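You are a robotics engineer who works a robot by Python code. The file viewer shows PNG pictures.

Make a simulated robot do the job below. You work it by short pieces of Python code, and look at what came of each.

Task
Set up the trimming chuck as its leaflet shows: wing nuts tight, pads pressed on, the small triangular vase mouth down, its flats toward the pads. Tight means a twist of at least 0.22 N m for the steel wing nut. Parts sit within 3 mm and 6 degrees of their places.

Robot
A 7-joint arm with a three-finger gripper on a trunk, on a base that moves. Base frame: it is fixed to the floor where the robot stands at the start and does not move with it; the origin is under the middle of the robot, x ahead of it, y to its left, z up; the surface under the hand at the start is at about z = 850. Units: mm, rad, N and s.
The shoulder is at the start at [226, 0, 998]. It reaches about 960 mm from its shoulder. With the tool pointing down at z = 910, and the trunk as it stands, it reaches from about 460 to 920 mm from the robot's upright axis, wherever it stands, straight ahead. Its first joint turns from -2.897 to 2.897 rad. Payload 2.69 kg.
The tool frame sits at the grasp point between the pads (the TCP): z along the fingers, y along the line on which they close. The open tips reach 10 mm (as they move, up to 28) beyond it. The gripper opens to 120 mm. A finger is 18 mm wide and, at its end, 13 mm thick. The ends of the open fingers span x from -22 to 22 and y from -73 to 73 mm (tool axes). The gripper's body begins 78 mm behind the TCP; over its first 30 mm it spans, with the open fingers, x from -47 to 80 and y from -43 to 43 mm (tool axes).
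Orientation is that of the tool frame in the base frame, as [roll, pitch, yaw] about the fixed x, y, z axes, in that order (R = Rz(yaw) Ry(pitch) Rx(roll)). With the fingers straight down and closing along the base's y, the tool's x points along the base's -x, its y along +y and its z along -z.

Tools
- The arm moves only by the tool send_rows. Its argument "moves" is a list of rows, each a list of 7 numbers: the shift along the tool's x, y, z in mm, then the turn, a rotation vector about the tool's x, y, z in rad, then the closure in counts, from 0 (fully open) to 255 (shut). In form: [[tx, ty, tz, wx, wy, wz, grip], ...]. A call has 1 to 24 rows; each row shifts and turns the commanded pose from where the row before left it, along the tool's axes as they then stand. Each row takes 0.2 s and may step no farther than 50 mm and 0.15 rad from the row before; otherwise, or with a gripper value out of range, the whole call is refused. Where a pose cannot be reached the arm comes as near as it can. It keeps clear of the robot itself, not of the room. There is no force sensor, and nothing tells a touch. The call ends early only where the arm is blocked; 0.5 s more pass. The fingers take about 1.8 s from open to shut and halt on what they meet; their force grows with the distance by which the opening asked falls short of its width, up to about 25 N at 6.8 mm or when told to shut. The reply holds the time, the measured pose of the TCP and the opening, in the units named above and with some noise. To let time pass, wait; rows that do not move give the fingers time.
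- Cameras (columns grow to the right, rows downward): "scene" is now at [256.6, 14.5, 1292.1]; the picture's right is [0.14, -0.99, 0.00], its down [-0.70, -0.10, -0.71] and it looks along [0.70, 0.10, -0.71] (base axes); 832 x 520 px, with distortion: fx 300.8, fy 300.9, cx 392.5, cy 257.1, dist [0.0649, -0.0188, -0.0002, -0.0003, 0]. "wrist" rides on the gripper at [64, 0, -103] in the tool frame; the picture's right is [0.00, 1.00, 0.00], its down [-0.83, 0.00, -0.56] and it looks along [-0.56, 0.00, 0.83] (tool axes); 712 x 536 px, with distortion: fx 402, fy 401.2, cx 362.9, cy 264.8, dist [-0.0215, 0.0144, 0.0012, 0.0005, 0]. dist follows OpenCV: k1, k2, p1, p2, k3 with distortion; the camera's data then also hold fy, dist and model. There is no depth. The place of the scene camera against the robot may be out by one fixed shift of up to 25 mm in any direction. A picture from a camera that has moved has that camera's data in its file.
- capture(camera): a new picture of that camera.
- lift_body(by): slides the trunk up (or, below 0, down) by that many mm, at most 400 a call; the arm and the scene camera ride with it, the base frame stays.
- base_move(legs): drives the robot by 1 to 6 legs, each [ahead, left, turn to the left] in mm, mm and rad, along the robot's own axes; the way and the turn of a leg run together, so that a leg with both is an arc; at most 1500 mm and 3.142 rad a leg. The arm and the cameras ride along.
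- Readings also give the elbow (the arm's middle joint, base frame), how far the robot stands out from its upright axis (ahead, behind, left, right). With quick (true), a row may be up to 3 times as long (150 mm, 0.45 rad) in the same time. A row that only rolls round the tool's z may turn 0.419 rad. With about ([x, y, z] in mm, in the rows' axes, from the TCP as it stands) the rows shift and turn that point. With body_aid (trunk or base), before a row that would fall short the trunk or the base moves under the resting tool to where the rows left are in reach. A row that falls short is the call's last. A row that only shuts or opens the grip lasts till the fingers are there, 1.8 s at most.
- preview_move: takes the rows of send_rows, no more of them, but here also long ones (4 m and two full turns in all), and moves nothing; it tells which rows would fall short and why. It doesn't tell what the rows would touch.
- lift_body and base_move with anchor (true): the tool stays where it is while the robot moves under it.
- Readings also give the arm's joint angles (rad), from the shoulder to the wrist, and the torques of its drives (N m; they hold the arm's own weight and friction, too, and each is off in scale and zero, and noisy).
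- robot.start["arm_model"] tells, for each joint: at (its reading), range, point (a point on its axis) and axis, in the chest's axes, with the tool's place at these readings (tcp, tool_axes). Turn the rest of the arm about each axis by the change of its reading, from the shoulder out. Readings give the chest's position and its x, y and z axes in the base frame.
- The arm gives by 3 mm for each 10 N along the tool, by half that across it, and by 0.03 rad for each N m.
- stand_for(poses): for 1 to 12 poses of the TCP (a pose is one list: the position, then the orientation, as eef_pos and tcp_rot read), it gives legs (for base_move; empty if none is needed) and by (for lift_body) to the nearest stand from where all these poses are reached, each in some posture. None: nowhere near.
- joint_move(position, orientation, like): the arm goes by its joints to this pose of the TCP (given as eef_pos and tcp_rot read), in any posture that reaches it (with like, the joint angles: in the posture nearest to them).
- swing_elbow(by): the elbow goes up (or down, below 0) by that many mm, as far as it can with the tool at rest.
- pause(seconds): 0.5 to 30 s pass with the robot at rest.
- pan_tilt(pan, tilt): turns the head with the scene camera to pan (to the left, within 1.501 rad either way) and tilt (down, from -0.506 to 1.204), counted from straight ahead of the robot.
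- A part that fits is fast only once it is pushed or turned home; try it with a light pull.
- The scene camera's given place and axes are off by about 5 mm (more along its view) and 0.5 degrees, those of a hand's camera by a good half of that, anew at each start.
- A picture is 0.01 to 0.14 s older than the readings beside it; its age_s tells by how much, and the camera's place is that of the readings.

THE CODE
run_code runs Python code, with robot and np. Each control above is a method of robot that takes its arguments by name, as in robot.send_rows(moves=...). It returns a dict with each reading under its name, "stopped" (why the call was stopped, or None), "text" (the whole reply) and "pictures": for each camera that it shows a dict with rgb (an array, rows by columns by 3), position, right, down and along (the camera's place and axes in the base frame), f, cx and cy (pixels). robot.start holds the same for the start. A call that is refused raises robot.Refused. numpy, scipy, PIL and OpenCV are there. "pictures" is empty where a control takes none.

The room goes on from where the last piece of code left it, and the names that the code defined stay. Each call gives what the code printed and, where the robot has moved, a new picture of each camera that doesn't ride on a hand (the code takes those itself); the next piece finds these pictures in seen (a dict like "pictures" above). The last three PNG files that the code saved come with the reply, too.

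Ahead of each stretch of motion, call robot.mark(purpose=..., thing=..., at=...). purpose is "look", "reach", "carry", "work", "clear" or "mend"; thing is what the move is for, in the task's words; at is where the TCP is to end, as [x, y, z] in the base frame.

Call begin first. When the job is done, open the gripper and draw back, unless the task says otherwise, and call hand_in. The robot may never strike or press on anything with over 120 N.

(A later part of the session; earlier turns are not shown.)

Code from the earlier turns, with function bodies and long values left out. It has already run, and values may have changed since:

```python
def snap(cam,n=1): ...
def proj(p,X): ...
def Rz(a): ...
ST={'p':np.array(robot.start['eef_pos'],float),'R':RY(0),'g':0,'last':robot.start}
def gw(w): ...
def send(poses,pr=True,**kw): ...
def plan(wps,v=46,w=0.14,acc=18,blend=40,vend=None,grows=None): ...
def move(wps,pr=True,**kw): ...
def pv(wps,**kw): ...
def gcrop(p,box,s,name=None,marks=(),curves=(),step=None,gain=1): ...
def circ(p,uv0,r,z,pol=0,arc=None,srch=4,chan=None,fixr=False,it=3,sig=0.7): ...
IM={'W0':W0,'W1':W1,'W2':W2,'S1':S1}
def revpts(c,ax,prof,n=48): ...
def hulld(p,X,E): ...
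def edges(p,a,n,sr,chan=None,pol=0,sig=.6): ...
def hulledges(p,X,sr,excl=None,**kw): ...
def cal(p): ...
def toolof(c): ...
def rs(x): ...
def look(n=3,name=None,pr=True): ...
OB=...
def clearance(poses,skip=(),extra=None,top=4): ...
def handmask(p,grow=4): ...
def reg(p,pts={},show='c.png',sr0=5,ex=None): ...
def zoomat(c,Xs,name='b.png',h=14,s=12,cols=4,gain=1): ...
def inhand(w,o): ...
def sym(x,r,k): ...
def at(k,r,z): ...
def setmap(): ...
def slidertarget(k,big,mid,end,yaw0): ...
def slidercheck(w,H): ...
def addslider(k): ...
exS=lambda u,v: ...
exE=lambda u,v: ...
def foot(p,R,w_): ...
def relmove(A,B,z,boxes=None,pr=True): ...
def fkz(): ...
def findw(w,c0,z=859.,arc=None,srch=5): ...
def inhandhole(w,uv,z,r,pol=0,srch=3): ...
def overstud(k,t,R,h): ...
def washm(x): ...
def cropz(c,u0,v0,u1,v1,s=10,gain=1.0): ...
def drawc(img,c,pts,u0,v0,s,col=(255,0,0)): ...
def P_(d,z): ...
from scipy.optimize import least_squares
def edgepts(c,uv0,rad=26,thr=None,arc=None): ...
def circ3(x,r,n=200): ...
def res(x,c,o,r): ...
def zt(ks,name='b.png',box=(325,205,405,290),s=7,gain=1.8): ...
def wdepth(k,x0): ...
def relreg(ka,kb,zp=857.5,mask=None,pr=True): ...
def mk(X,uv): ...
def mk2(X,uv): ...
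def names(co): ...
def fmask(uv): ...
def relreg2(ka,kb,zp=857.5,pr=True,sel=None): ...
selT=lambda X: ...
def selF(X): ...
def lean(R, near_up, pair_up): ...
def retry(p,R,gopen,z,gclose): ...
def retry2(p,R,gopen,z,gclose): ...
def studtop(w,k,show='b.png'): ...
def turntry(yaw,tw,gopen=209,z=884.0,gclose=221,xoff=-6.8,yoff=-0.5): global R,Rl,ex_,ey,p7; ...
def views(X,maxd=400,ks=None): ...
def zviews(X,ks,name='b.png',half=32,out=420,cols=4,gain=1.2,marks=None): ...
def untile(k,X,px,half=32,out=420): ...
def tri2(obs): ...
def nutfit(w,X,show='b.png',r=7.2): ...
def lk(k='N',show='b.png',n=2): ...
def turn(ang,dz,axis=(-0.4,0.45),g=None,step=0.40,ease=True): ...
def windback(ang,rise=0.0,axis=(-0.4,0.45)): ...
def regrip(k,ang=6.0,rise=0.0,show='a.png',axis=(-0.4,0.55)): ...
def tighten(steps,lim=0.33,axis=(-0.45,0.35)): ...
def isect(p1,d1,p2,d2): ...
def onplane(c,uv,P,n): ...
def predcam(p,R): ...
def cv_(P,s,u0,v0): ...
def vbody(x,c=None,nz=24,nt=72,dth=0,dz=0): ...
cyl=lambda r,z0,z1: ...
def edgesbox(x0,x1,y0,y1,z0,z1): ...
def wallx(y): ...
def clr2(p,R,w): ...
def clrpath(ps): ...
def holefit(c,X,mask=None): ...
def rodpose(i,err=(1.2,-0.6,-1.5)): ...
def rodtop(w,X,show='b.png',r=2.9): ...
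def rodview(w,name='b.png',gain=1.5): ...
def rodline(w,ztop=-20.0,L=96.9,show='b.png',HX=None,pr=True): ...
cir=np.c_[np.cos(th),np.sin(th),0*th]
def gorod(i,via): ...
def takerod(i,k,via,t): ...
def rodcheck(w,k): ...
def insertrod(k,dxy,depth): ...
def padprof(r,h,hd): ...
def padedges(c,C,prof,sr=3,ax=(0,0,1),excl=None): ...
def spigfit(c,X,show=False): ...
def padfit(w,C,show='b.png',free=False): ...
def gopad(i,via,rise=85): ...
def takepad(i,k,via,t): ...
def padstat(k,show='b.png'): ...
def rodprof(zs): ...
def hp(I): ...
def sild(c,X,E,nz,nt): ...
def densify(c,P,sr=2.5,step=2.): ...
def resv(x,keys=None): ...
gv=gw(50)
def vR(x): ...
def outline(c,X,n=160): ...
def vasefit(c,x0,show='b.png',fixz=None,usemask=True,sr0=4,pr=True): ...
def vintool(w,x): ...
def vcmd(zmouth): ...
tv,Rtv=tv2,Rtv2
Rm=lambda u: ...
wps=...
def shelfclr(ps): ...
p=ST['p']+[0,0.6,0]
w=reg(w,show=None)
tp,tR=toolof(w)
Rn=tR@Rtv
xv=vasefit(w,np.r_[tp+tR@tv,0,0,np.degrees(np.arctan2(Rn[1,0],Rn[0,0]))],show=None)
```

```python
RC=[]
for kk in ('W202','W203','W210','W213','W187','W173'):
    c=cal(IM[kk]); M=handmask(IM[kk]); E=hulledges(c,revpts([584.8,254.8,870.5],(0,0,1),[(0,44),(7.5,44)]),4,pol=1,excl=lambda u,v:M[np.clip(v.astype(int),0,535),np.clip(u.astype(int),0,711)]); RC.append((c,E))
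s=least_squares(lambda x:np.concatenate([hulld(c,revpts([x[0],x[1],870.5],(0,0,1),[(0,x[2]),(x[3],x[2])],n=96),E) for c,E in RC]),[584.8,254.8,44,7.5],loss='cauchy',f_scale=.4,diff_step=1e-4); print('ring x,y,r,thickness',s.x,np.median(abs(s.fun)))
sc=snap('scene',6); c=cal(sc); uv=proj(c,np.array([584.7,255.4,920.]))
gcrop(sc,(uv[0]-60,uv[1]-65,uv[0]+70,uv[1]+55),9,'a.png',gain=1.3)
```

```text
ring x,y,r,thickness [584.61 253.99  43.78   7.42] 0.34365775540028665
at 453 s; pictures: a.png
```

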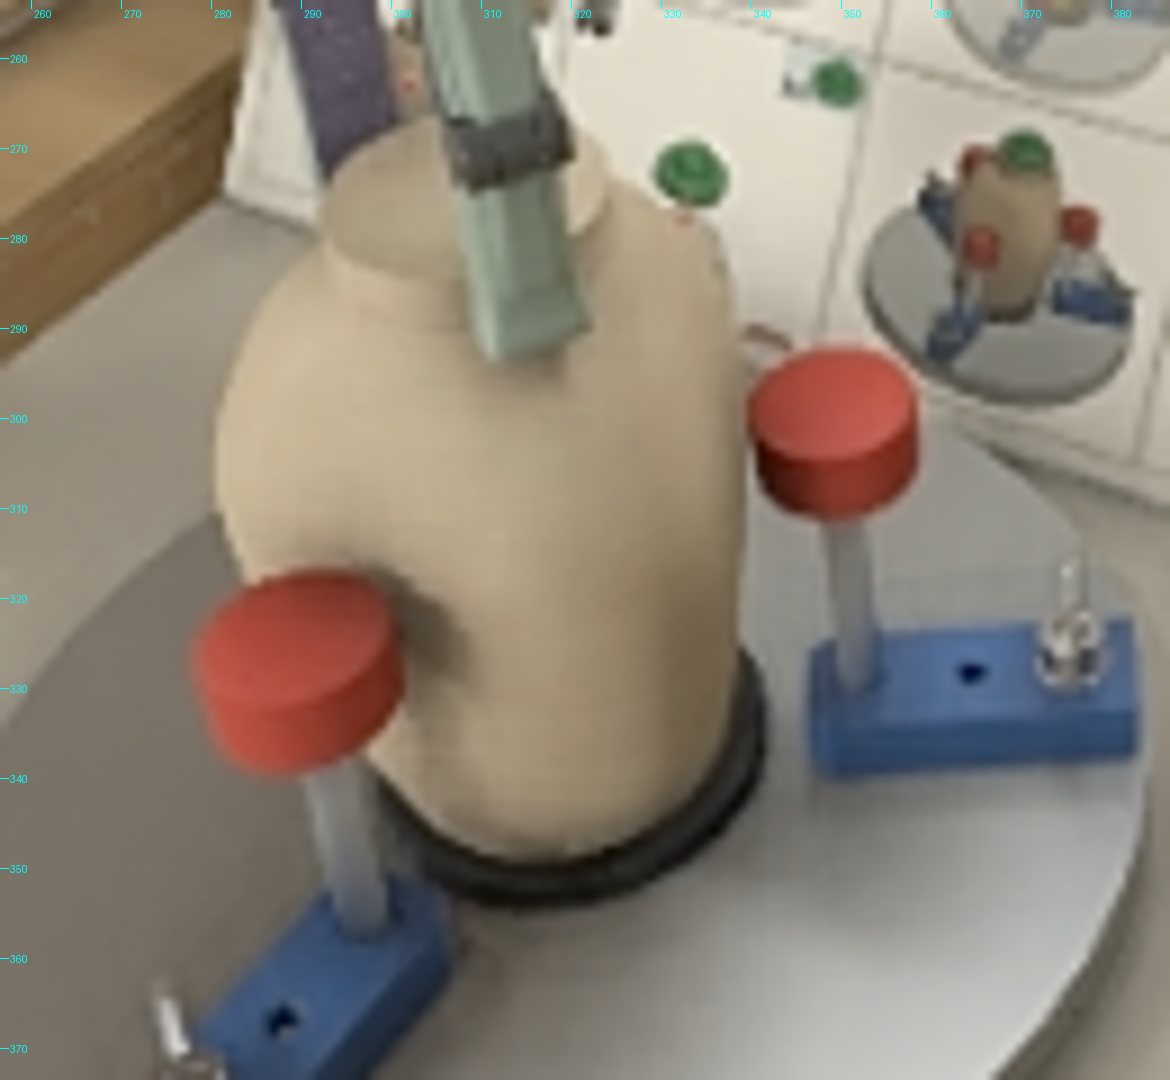

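```python
robot.mark(purpose='clear',thing='vase',at=[584.5,255,1095])
send([(ST['p']+[0,0,1.5],ST['R'],gw(62)),(ST['p']+[0,0,2.2],ST['R'],gw(74)),(ST['p']+[0,0,2.2],ST['R'],gw(74))])
w=look(4,None); w=reg(w,show=None); xv=vasefit(w,xv,show=None); XV=xv.copy()
GR=(-1,1.3,-0.3)
def capprof(x): return [(0,x[0]),(x[1],x[0]),(x[3],x[2])]
ks=['W210','W187','W173','W220','W182']; CC={k:cal(IM[k]) for k in ks}
zviews([632,27,866],['W210','W173','W220','W124'],'a.png',half=30,out=450,gain=1.4)
```

```text
t 453.6 p [ 585.   254.4 1048.7] err [ 0.12 -1.14 -0.1 ] rot err deg [ 0.   -0.13 -0.25] w 74.0 g 98 
   q [0.007, 1.979, -1.337, 1.513, -1.164, 1.808, -1.0] tq [-0.27, 16.11, 9.29, -3.74, -0.06, -0.11, 0.02] stop None
W223 tool [ 584.56  254.62 1048.67] err [-0.32 -0.93 -0.13] rot [ 0.03 -0.12 -0.21]
reg W223 adj [-0.52 -0.19 -0.12] [-0.02  0.07  0.  ] n 80 med px 0.44 pts [] 
  tool [ 584.04  254.42 1048.55] err [-0.83 -1.12 -0.25] [ 0.01 -0.06 -0.21]
vase foot [ 584.21  254.49 1034.68] tilt [0.08 0.09] angle 123.52 mouth [583.96 254.71 879.18] n 108 85 med 0.2
at 454 s; pictures: scene, a.png
```

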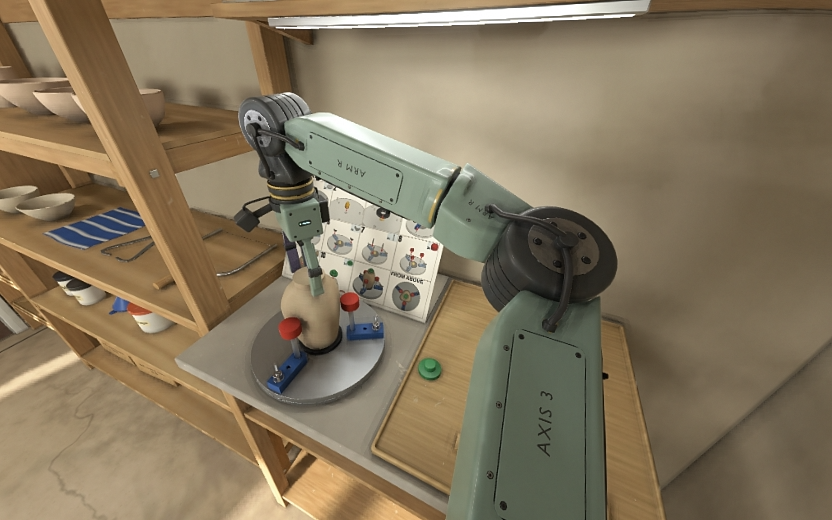

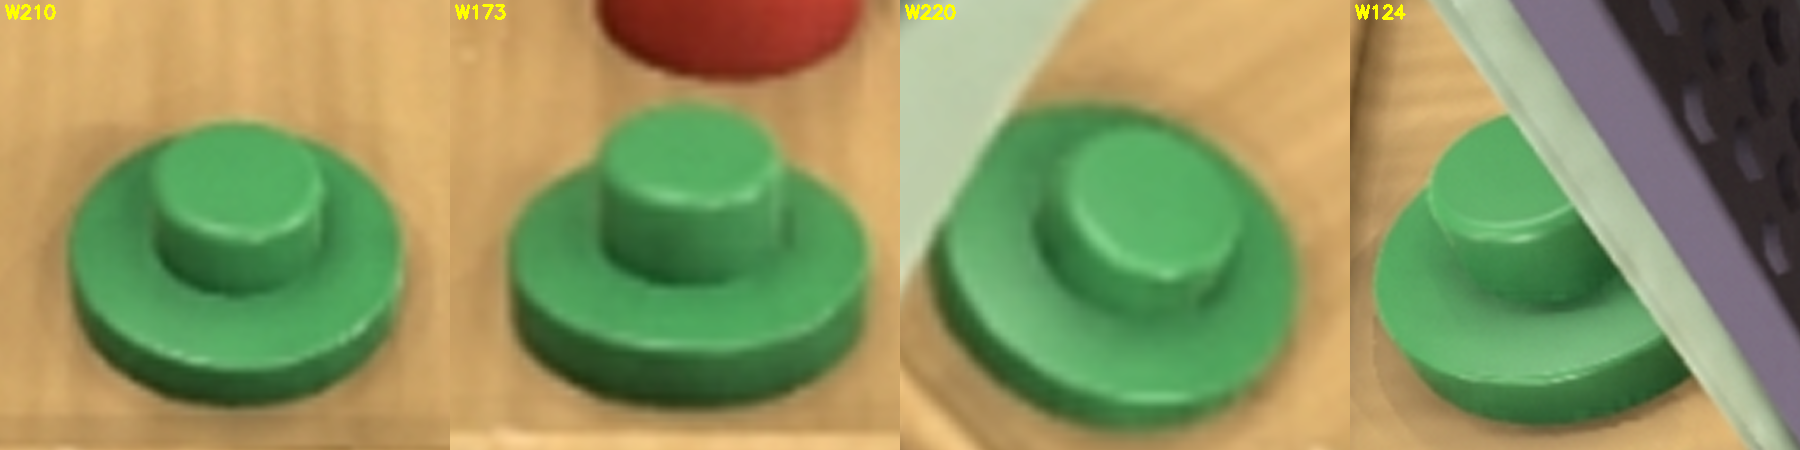

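```python
def capX(C,P,n=10,nt=48):
    rings=[(z,P[0]) for z in np.linspace(0,P[1]-.5,n)]+[(P[1],P[0]-.6)]+[(z,P[2]) for z in np.linspace(P[1],P[3]-.5,n)]+[(P[3],P[2]-.6)]
    t=np.linspace(0,2*np.pi,nt,endpoint=False)
    return np.concatenate([np.c_[C[0]+r*np.cos(t),C[1]+r*np.sin(t),np.full(nt,C[2]+z)] for z,r in rings]),len(rings),nt
def capedges(c,C,P,sr,mask=True):
    X,_,_=capX(C,P,14,240); A,n=outline(c,X,90); ok=np.ones(len(A),bool)
    if mask and c['f']>350: M=handmask(IM[c['id']]); ok=~M[np.clip(A[:,1].astype(int),0,535),np.clip(A[:,0].astype(int),0,711)]
    E,g=edges(c,A[ok],n[ok],sr,chan=GR,pol=-1); return E[g>.4*np.median(g)]
x=np.r_[630.5,26,21.7,8,11,20]; ks=['W210','W187','W173','W220','W124']; CC={k:cal(IM[k]) for k in ks}
for sr in (4,2,1.5):
    EE={k:capedges(CC[k],np.r_[x[:2],857.5],x[2:],sr,mask=k in('W220','W124')) for k in ks}
    def rs(x):
        X,nz,nt=capX(np.r_[x[:2],857.5],x[2:]); return np.concatenate([sild(CC[k],X,EE[k],nz,nt) for k in ks])
    s=least_squares(rs,x,loss='cauchy',f_scale=.4,diff_step=1e-4); x=s.x
print(x,np.median(abs(s.fun))); CAPXY=x[:2].copy(); CAPP=x[2:].copy()
zviews([632,27,866],['W210','W173','W220','W124'],'a.png',half=30,out=450,gain=1.4,marks=np.r_[np.r_[CAPXY,857.5+CAPP[1]]+CAPP[0]*cir,np.r_[CAPXY,857.5+CAPP[3]]+CAPP[2]*cir[::2]])
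print(ST['last']['elbow'])
```

```text
[630.18  29.03  21.76   7.28  10.39  18.9 ] 0.2004539653350273
[564.2, -92.5, 1186.5]
at 454 s; pictures: a.png
```

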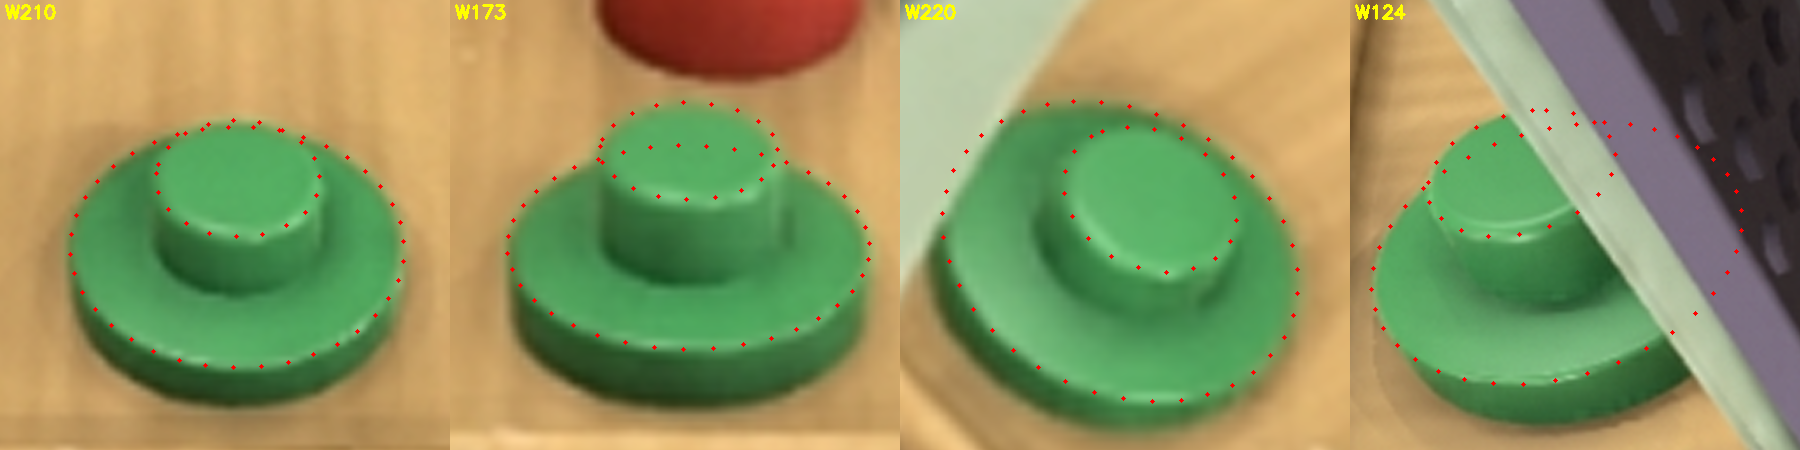

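```python
del OB['vase'],OB['vasetop']
OB['vase2']=(584.2,254.6,61,1000); OB['vasetop2']=(584.2,254.6,28.2,1034.7); OB['green']=(630.2,29,21.8,865); OB['knob']=(630.2,29,10.6,876.5)
g40=gw(40); Rc=ST['R'].copy(); p0_=ST['p'].copy(); ec=np.array([0.3,-0.6,-0.5])
gp=np.r_[CAPXY,895.3]-Rc@np.array([0,0.45,0])-ec
wps=[(p0_+[0,0,50],Rc,gw(74)),((612,120,1085),Rc,gw(55)),(gp+[0,6,90],Rc,g40),(gp,Rc,g40)]
ps=plan(wps,vend=7,blend=24); clearance(plan(wps,v=8,acc=8,blend=24),skip=('tray',),top=6); pv(wps)
robot.mark(purpose='reach',thing='green cap',at=list(np.round(gp,1)))
send(ps); w=look(3,None)
def capfit(w,C,show='b.png',mask=True):
    x=np.array(C[:2],float)
    for sr in (6,2.5):
        E=capedges(w,np.r_[x,C[2]],CAPP,sr,mask)
        def rs(x): X,nz,nt=capX(np.r_[x,C[2]],CAPP); return sild(w,X,E,nz,nt)
        s=least_squares(rs,x,loss='cauchy',f_scale=.5,diff_step=1e-5); x=s.x
    tp,tR=toolof(w); t=(np.r_[x,C[2]]-tp)@tR; print('cap',np.round(x,2),'n',len(E),'med',round(np.median(abs(s.fun)),2),'bottom in tool',np.round(t,2))
    if show:
        uv=proj(w,np.r_[x,C[2]+8]); cur=[proj(w,np.r_[x,C[2]+CAPP[1]]+CAPP[0]*cir),proj(w,np.r_[x,C[2]+CAPP[3]]+CAPP[2]*cir)]
        gcrop(w,(uv[0]-115,uv[1]-105,uv[0]+115,uv[1]+105),4,None,curves=cur,marks=E[::6],gain=1.2).rotate(180).save(show)
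    return t,x
t,x=capfit(w,np.r_[CAPXY,857.5])
```

```text
clear: [('green', 3.0), ('vasetop2', 7.6), ('knob', 9.0), ('vase2', 32.5), ('rodL', 53.0), ('plate', 57.7)]
11 rows; every row is in reach
t 456.6 p [628.9  29.5 894.8] err [-0.75  0.26 -1.  ] rot err deg [ 0.19 -0.37 -0.02] w 39.5 g 170 
   q [0.679, 1.733, -1.412, 2.059, -1.356, 1.627, -1.203] tq [0.07, 13.53, 9.51, -2.76, -0.14, -0.15, 0.03] stop None
W224 tool [628.9   28.8  894.78] err [-0.75 -0.44 -1.02] rot [ 0.16 -0.39 -0.02]
cap [630.06  28.65] n 61 med 0.3 bottom in tool [-0.98  0.22 37.29]
at 457 s; pictures: scene, b.png
```

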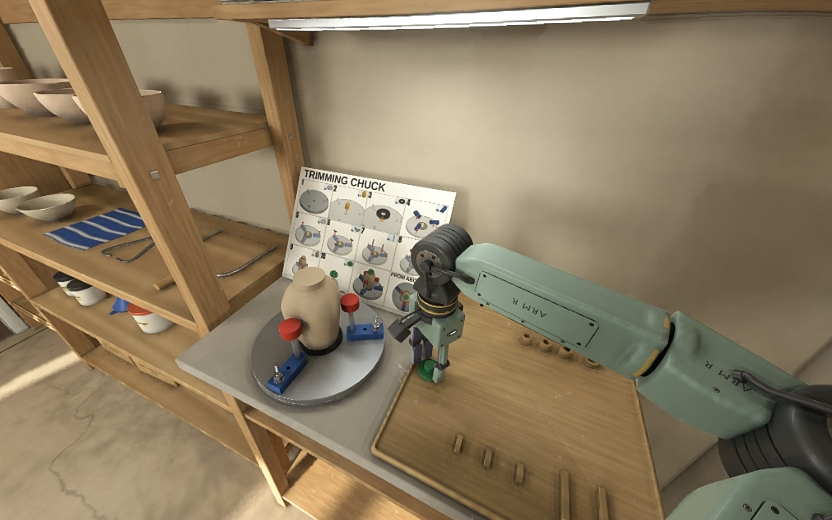

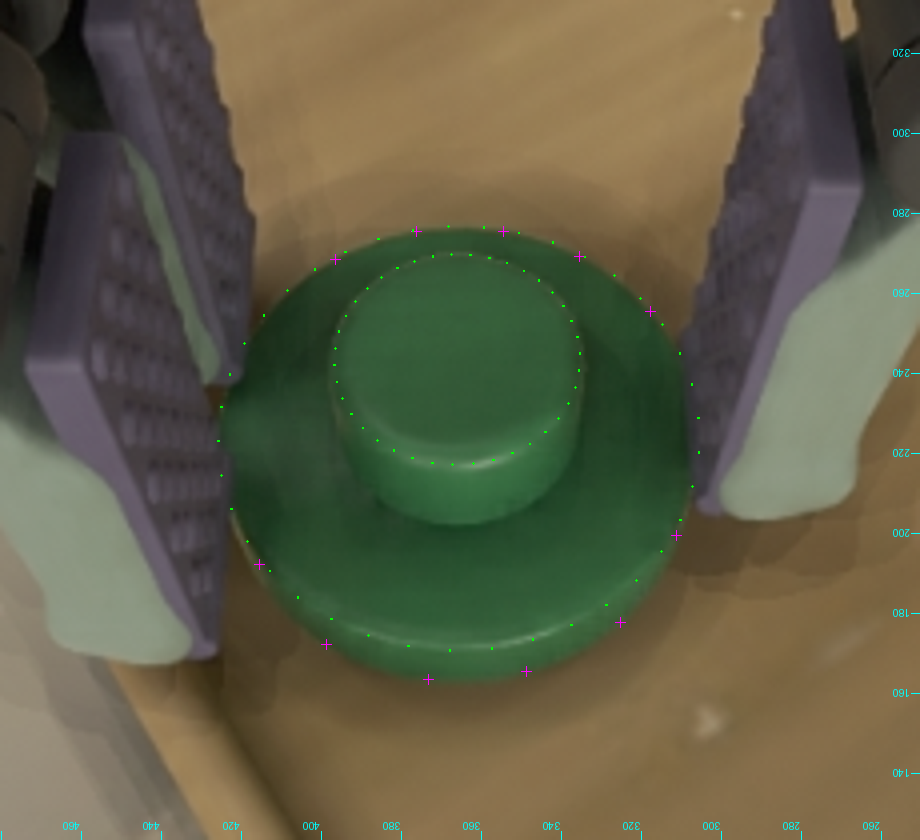

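```python
p=ST['p']+ST['R']@np.array([-0.9,-0.1,0.0])
send([(p,ST['R'],gw(30)),(p,ST['R'],255)])
assert 18<ST['last']['gripper_width']<23
w=look(2,None); tc,_=capfit(w,np.r_[CAPXY,857.5],show=None)
del OB['green'],OB['knob']
p0_=ST['p'].copy(); hv=np.array([584.4,254.9,1034.7+9])-Rc@tc-np.array([-0.3,-0.7,-0.5])
wps=[(p0_+[0,3,90],Rc,255),((612,120,1095),Rc,255),(hv+[0,-5,24],Rc,255),(hv,Rc,255)]
clearance(plan(wps,v=8,acc=8,blend=24),skip=('tray',),extra=cyl(22,29,38.5),top=4)
robot.mark(purpose='carry',thing='green cap',at=[584.4,254.9,1072])
move(wps,acc=14,vend=6,blend=24); w=look(4,'a.png'); w=reg(w,show=None); tp,tR=toolof(w)
tc2,xc=capfit(w,tp+tR@tc); print('target in tool',(np.array([584.4,254.9,1034.7])-tp)@tR)
```

```text
t 457.8 p [630.7  28.3 895. ] err [ 0.33 -0.39 -0.8 ] rot err deg [ 0.19 -0.37 -0.02] w 20.5 g 255 
   q [0.681, 1.733, -1.412, 2.058, -1.356, 1.628, -1.206] tq [-0.01, 13.79, 9.58, -2.08, -0.08, -0.11, 0.06] stop None
W225 tool [629.95  28.51 894.96] err [-0.42 -0.18 -0.84] rot [ 0.24 -0.35 -0.1 ]
cap [629.73  29.08] n 37 med 0.36 bottom in tool [ 0.53  0.11 37.46]
clear: [('vasetop2', 9.9), ('vase2', 44.6), ('rodR', 70.4), ('rodL', 70.4)]
t 460.7 p [ 585.   253.9 1081.6] err [-0.15 -1.29 -0.06] rot err deg [ 0.19 -0.37 -0.02] w 20.5 g 255 
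   q [0.005, 2.063, -1.354, 1.454, -1.096, 1.812, -1.042] tq [0.23, 15.93, 9.24, -4.33, -0.06, -0.19, 0.09] stop None
W226 tool [ 584.76  253.61 1081.02] err [-0.4  -1.58 -0.64] rot [ 0.2  -0.4  -0.13]
reg W226 adj [-0.28  0.43  0.22] [0.03 0.05 0.  ] n 111 med px 0.28 pts [] 
  tool [ 584.47  254.04 1081.24] err [-0.68 -1.15 -0.42] [ 0.23 -0.35 -0.13]
cap [584.19 254.7 ] n 37 med 0.2 bottom in tool [ 0.63  0.16 37.46]
target in tool [ 0.56  0.37 46.54]
at 461 s; pictures: scene, a.png, b.png
```

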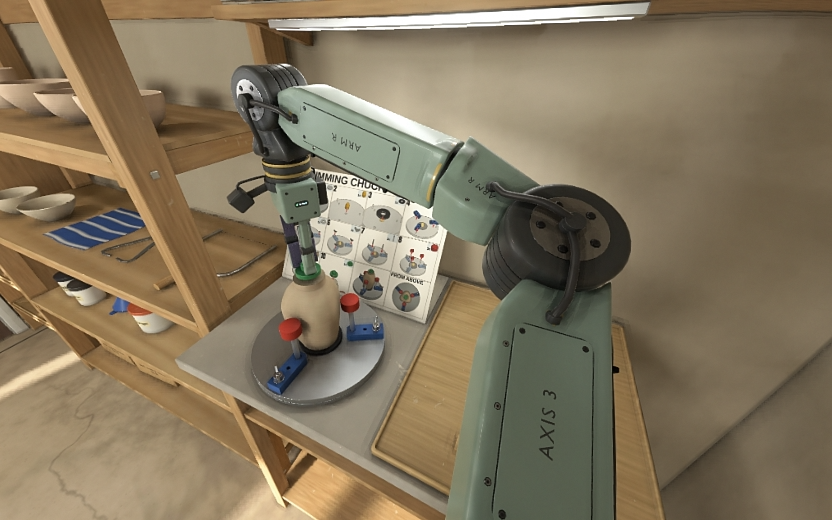

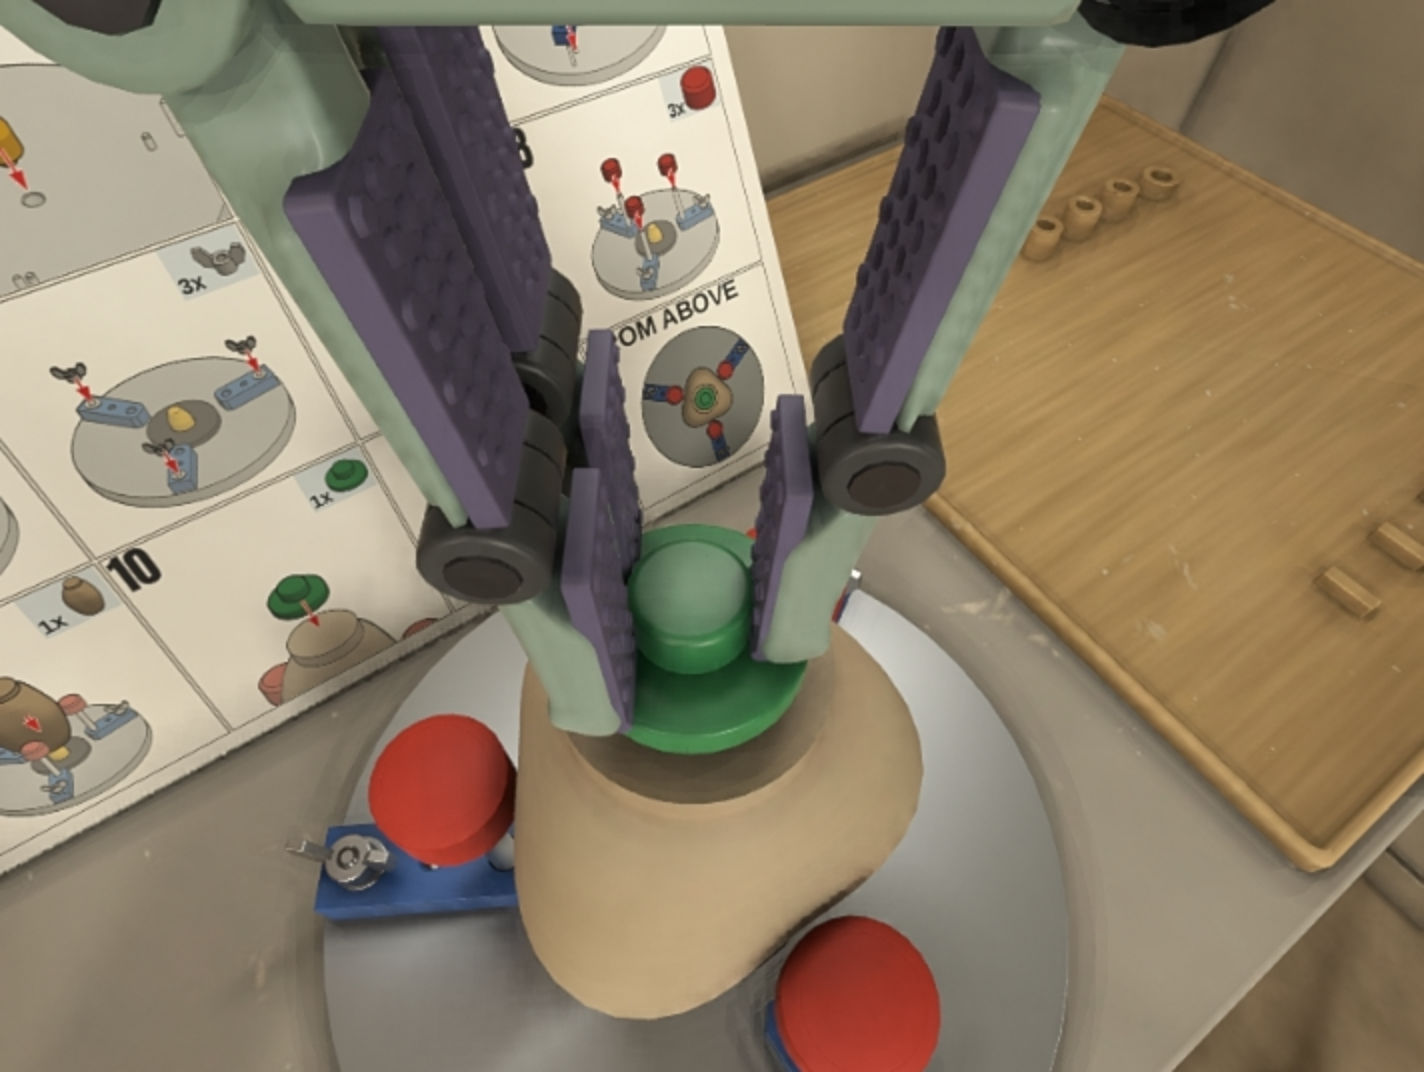

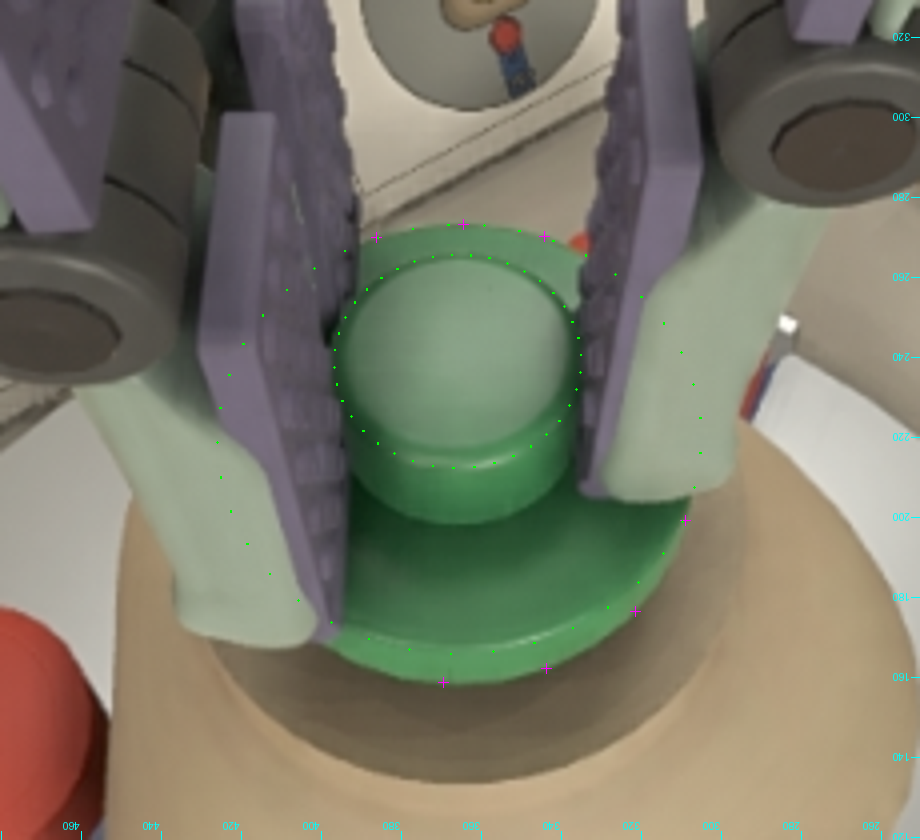

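```python
p=ST['p']+ST['R']@np.array([0,0.2,0])
move([(p-[0,0,9.4],ST['R'],255)],v=3.5,acc=3.5,vend=1.5)
w=look(3,None); w=reg(w,show=None); tp,tR=toolof(w); tc3,xc=capfit(w,tp+tR@tc2,show=None); print('cap bottom z',(tp+tR@tc2)[2])
```

```text
t 461.7 p [ 584.8  255.4 1071.9] err [-0.45  0.04 -0.36] rot err deg [ 0.19 -0.37 -0.02] w 20.5 g 255 
   q [0.009, 2.053, -1.361, 1.473, -1.103, 1.796, -1.033] tq [-0.28, 14.91, 7.96, -4.2, -0.11, -0.18, 0.05] stop None
W227 tool [ 584.84  255.16 1072.39] err [-0.41 -0.2   0.14] rot [ 0.25 -0.4  -0.08]
reg W227 adj [-0.49 -0.32  1.12] [-0.03  0.03 -0.  ] n 107 med px 0.48 pts [] 
  tool [ 584.35  254.84 1073.51] err [-0.91 -0.52  1.25] [ 0.22 -0.37 -0.08]
cap [584.13 255.47] n 38 med 0.25 bottom in tool [ 0.57  0.17 37.46]
cap bottom z 1036.0512811297617
at 462 s; pictures: scene
```

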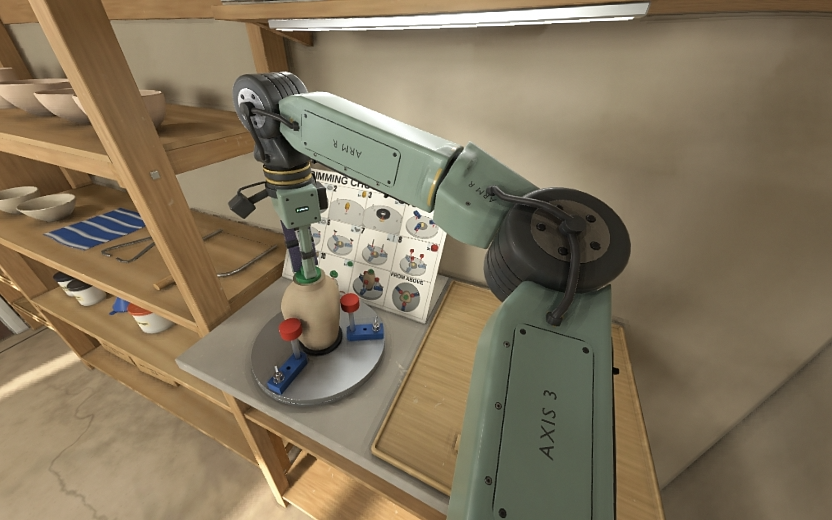

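```python
robot.mark(purpose='clear',thing='green cap',at=[530,110,1135])
send([(ST['p']+[0,0,1.5],ST['R'],gw(40)),(ST['p']+[0,0,2.0],ST['R'],gw(60)),(ST['p']+[0,0,2.0],ST['R'],gw(60))])
w=look(4,'a.png'); w=reg(w,show=None); tc3,xc=capfit(w,np.r_[584.3,255.2,1035.0])
f=circ(w,np.array([584.2,254.6,1034.7]),28.1,1034.7,srch=4,arc=[(149-60,149+60)],fixr=True); print('foot',f['c'],f['rms'])
```

```text
t 463.0 p [ 584.   254.5 1073.7] err [-1.25 -0.86 -0.56] rot err deg [ 0.19 -0.37 -0.02] w 59.9 g 128 
   q [0.009, 2.054, -1.36, 1.471, -1.103, 1.799, -1.035] tq [0.13, 15.67, 9.35, -4.47, -0.08, -0.09, 0.08] stop None
W228 tool [ 584.39  254.58 1073.91] err [-0.87 -0.78 -0.35] rot [ 0.18 -0.42 -0.08]
reg W228 adj [-0.38  0.3   0.33] [0.03 0.06 0.  ] n 117 med px 0.41 pts [] 
  tool [ 584.01  254.88 1074.24] err [-1.24 -0.48 -0.02] [ 0.21 -0.37 -0.08]
cap [584.07 255.33] n 90 med 0.61 bottom in tool [ 0.25  0.15 39.24]
foot [ 584.49  254.69 1034.7 ] 0.09884485922579982
at 463 s; pictures: scene, a.png, b.png
```

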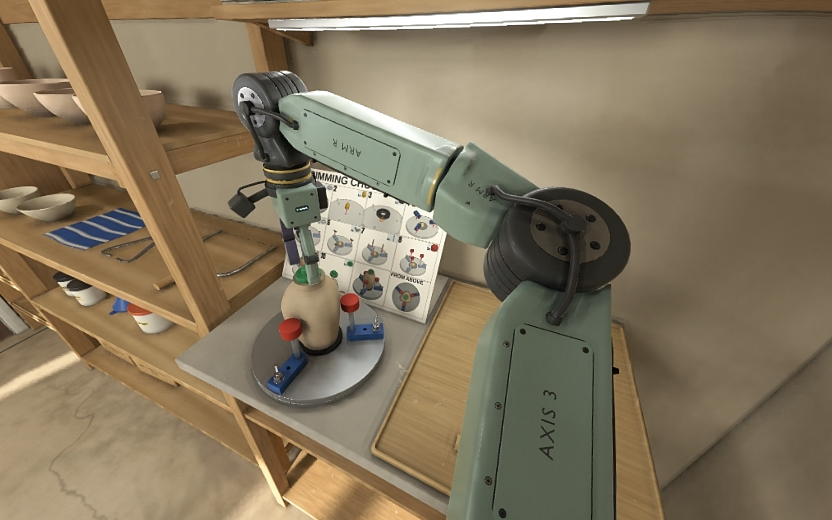

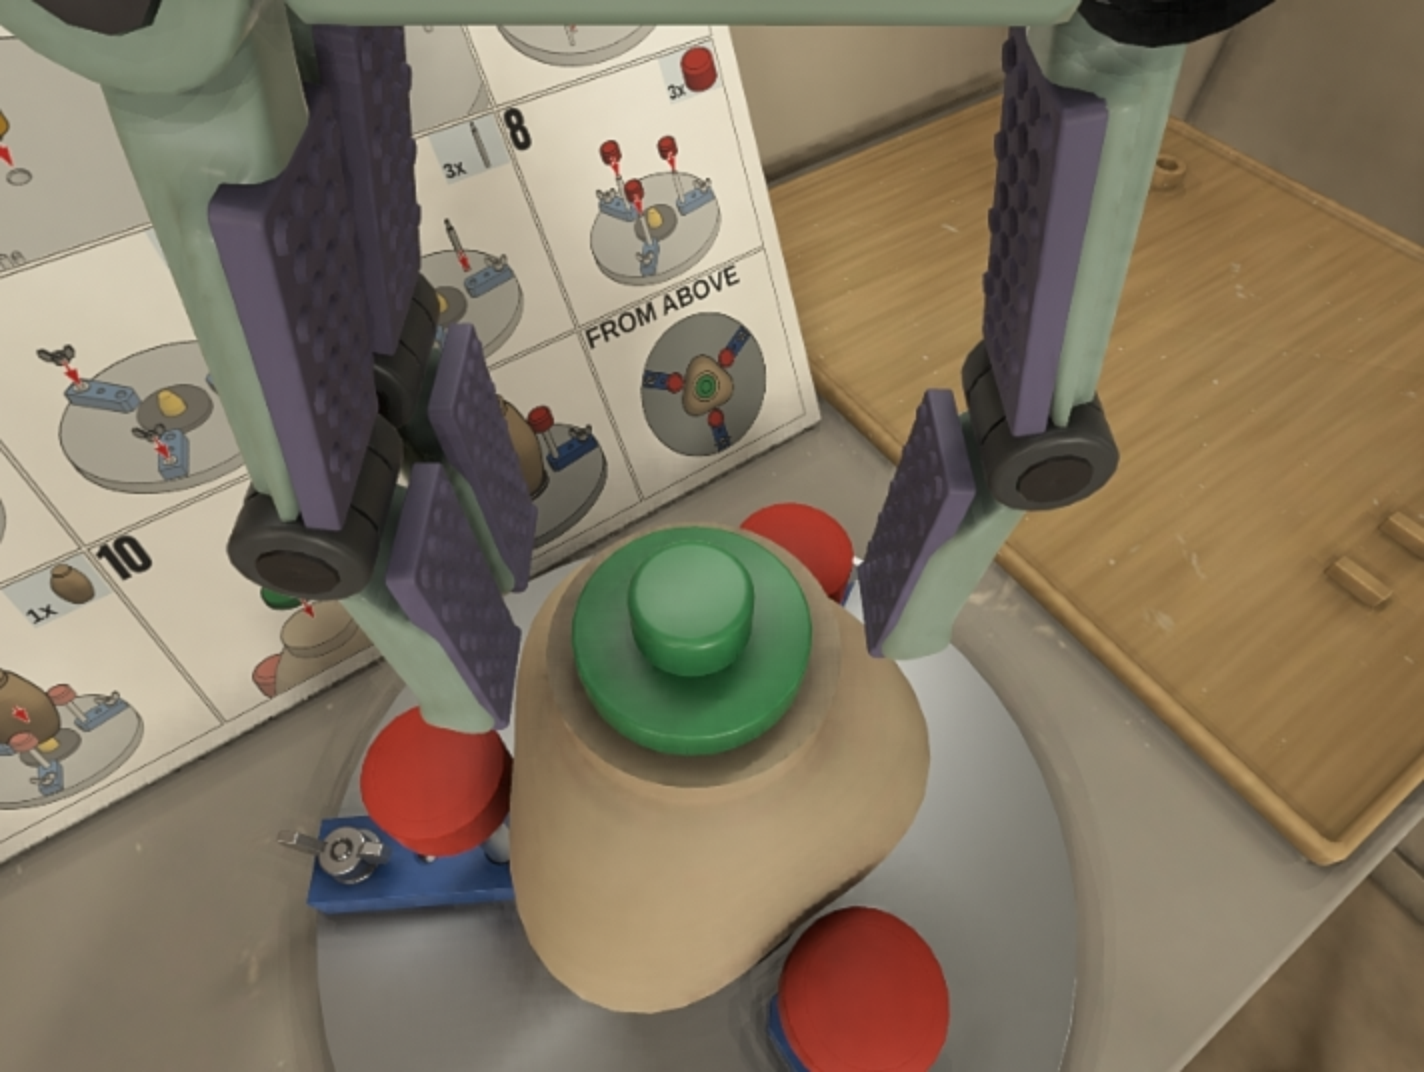

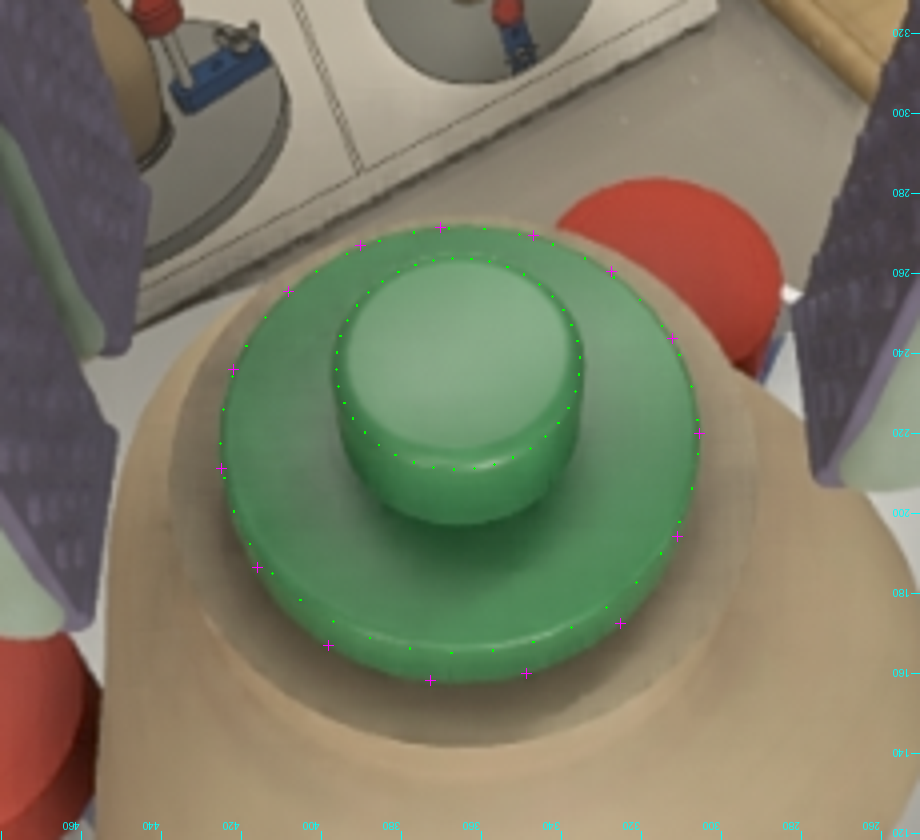

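```python
p0_=ST['p'].copy()
wps=[(p0_+[0,0,48],ST['R'],gw(80)),((535,100,1125),ST['R'],0)]
move(wps,blend=18); w=look(3,'a.png')
sc=snap('scene',6); c=cal(sc); uv=proj(c,np.array([584.7,255.4,940.]))
gcrop(sc,(uv[0]-90,uv[1]-85,uv[0]+90,uv[1]+100),6,'b.png',gain=1.2)
```

```text
t 464.9 p [ 534.   100.2 1123.9] err [-1.   0.2 -1.1] rot err deg [ 0.42 -0.44 -0.14] w 119.5 g 0 
   q [0.44, 2.028, -0.99, 1.838, -0.939, 1.93, -0.948] tq [-0.79, 11.88, 7.94, -5.75, 0.02, -0.04, -0.01] stop None
W229 tool [ 534.16  100.03 1124.32] err [-0.84  0.03 -0.68] rot [ 0.44 -0.45 -0.14]
at 465 s; pictures: scene, a.png, b.png
```

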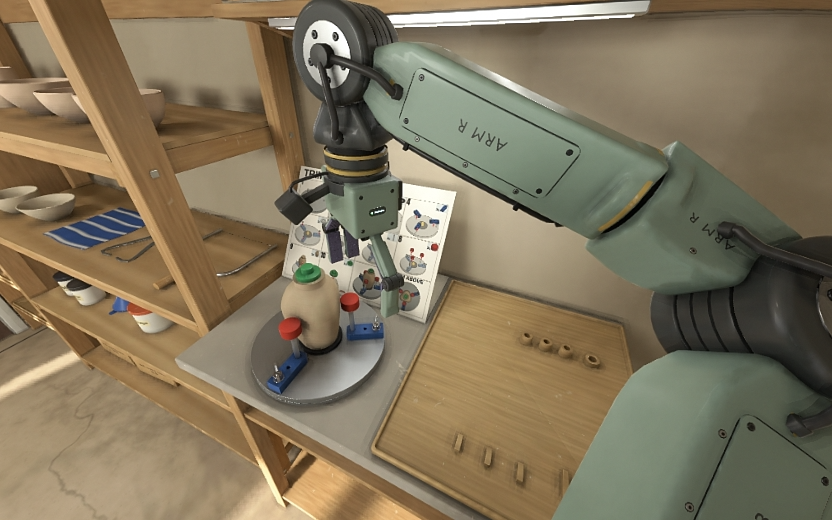

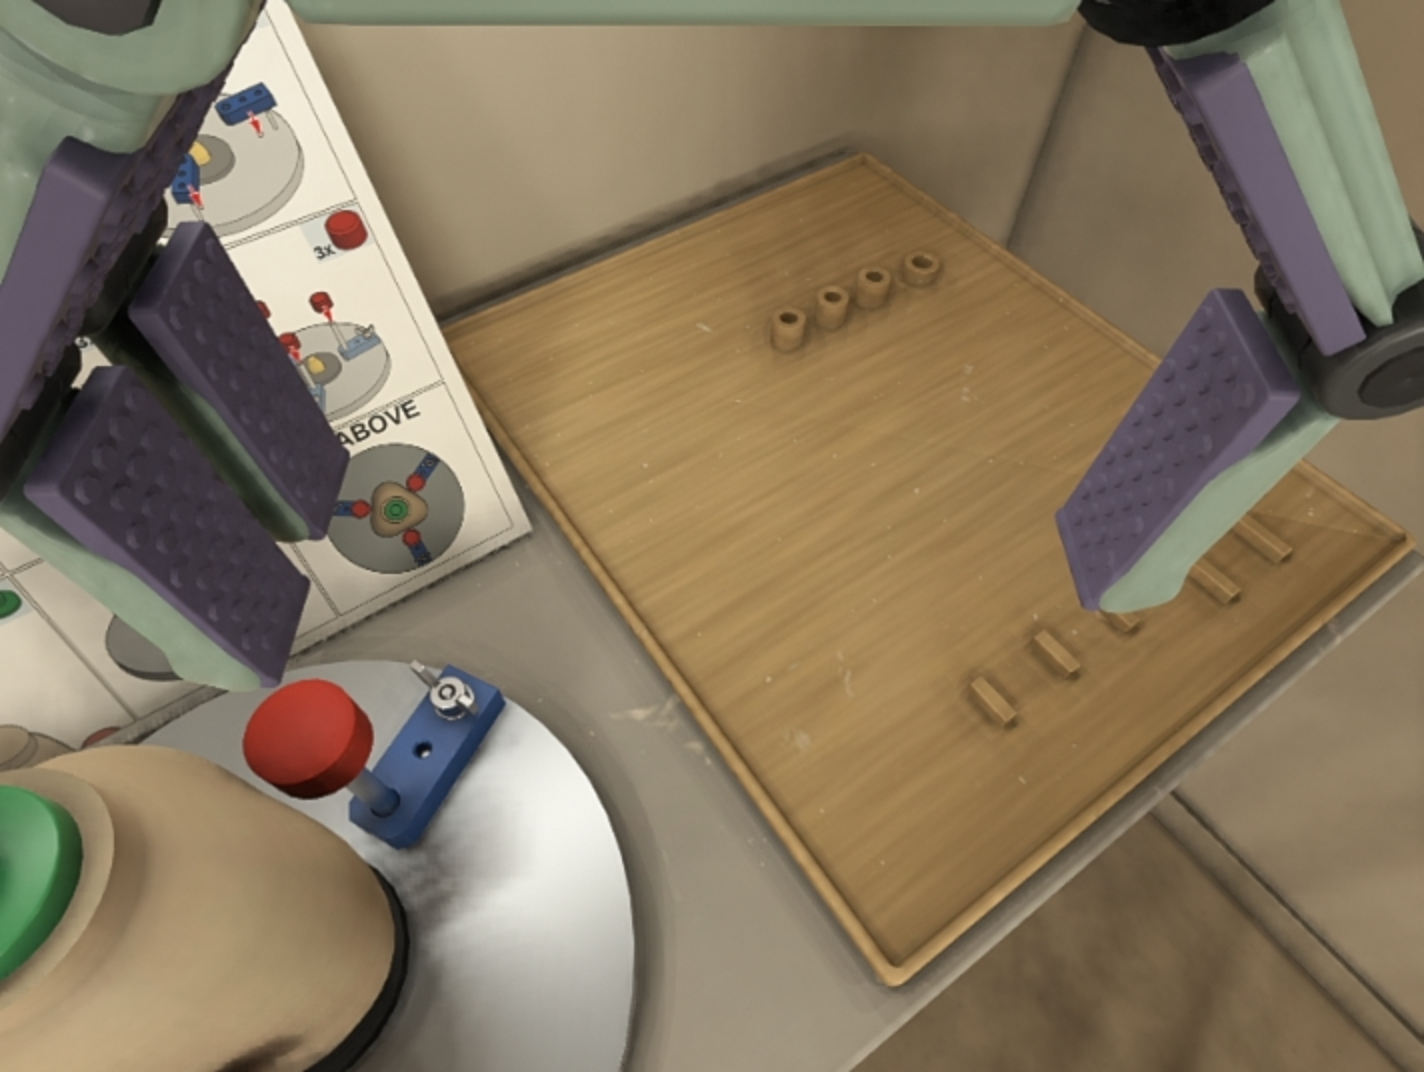

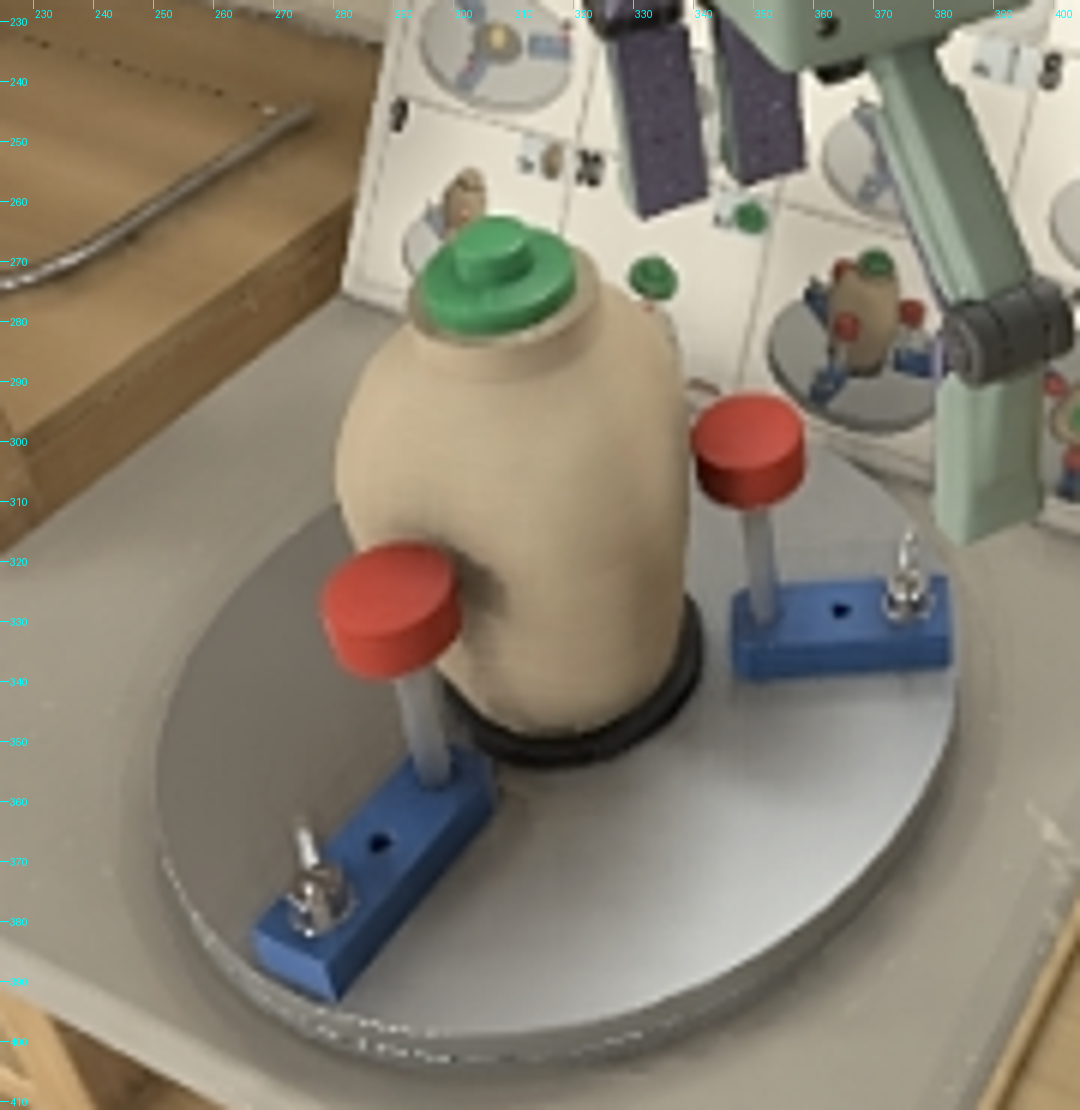

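Request:
hand_in()

```text
Handed in.
```

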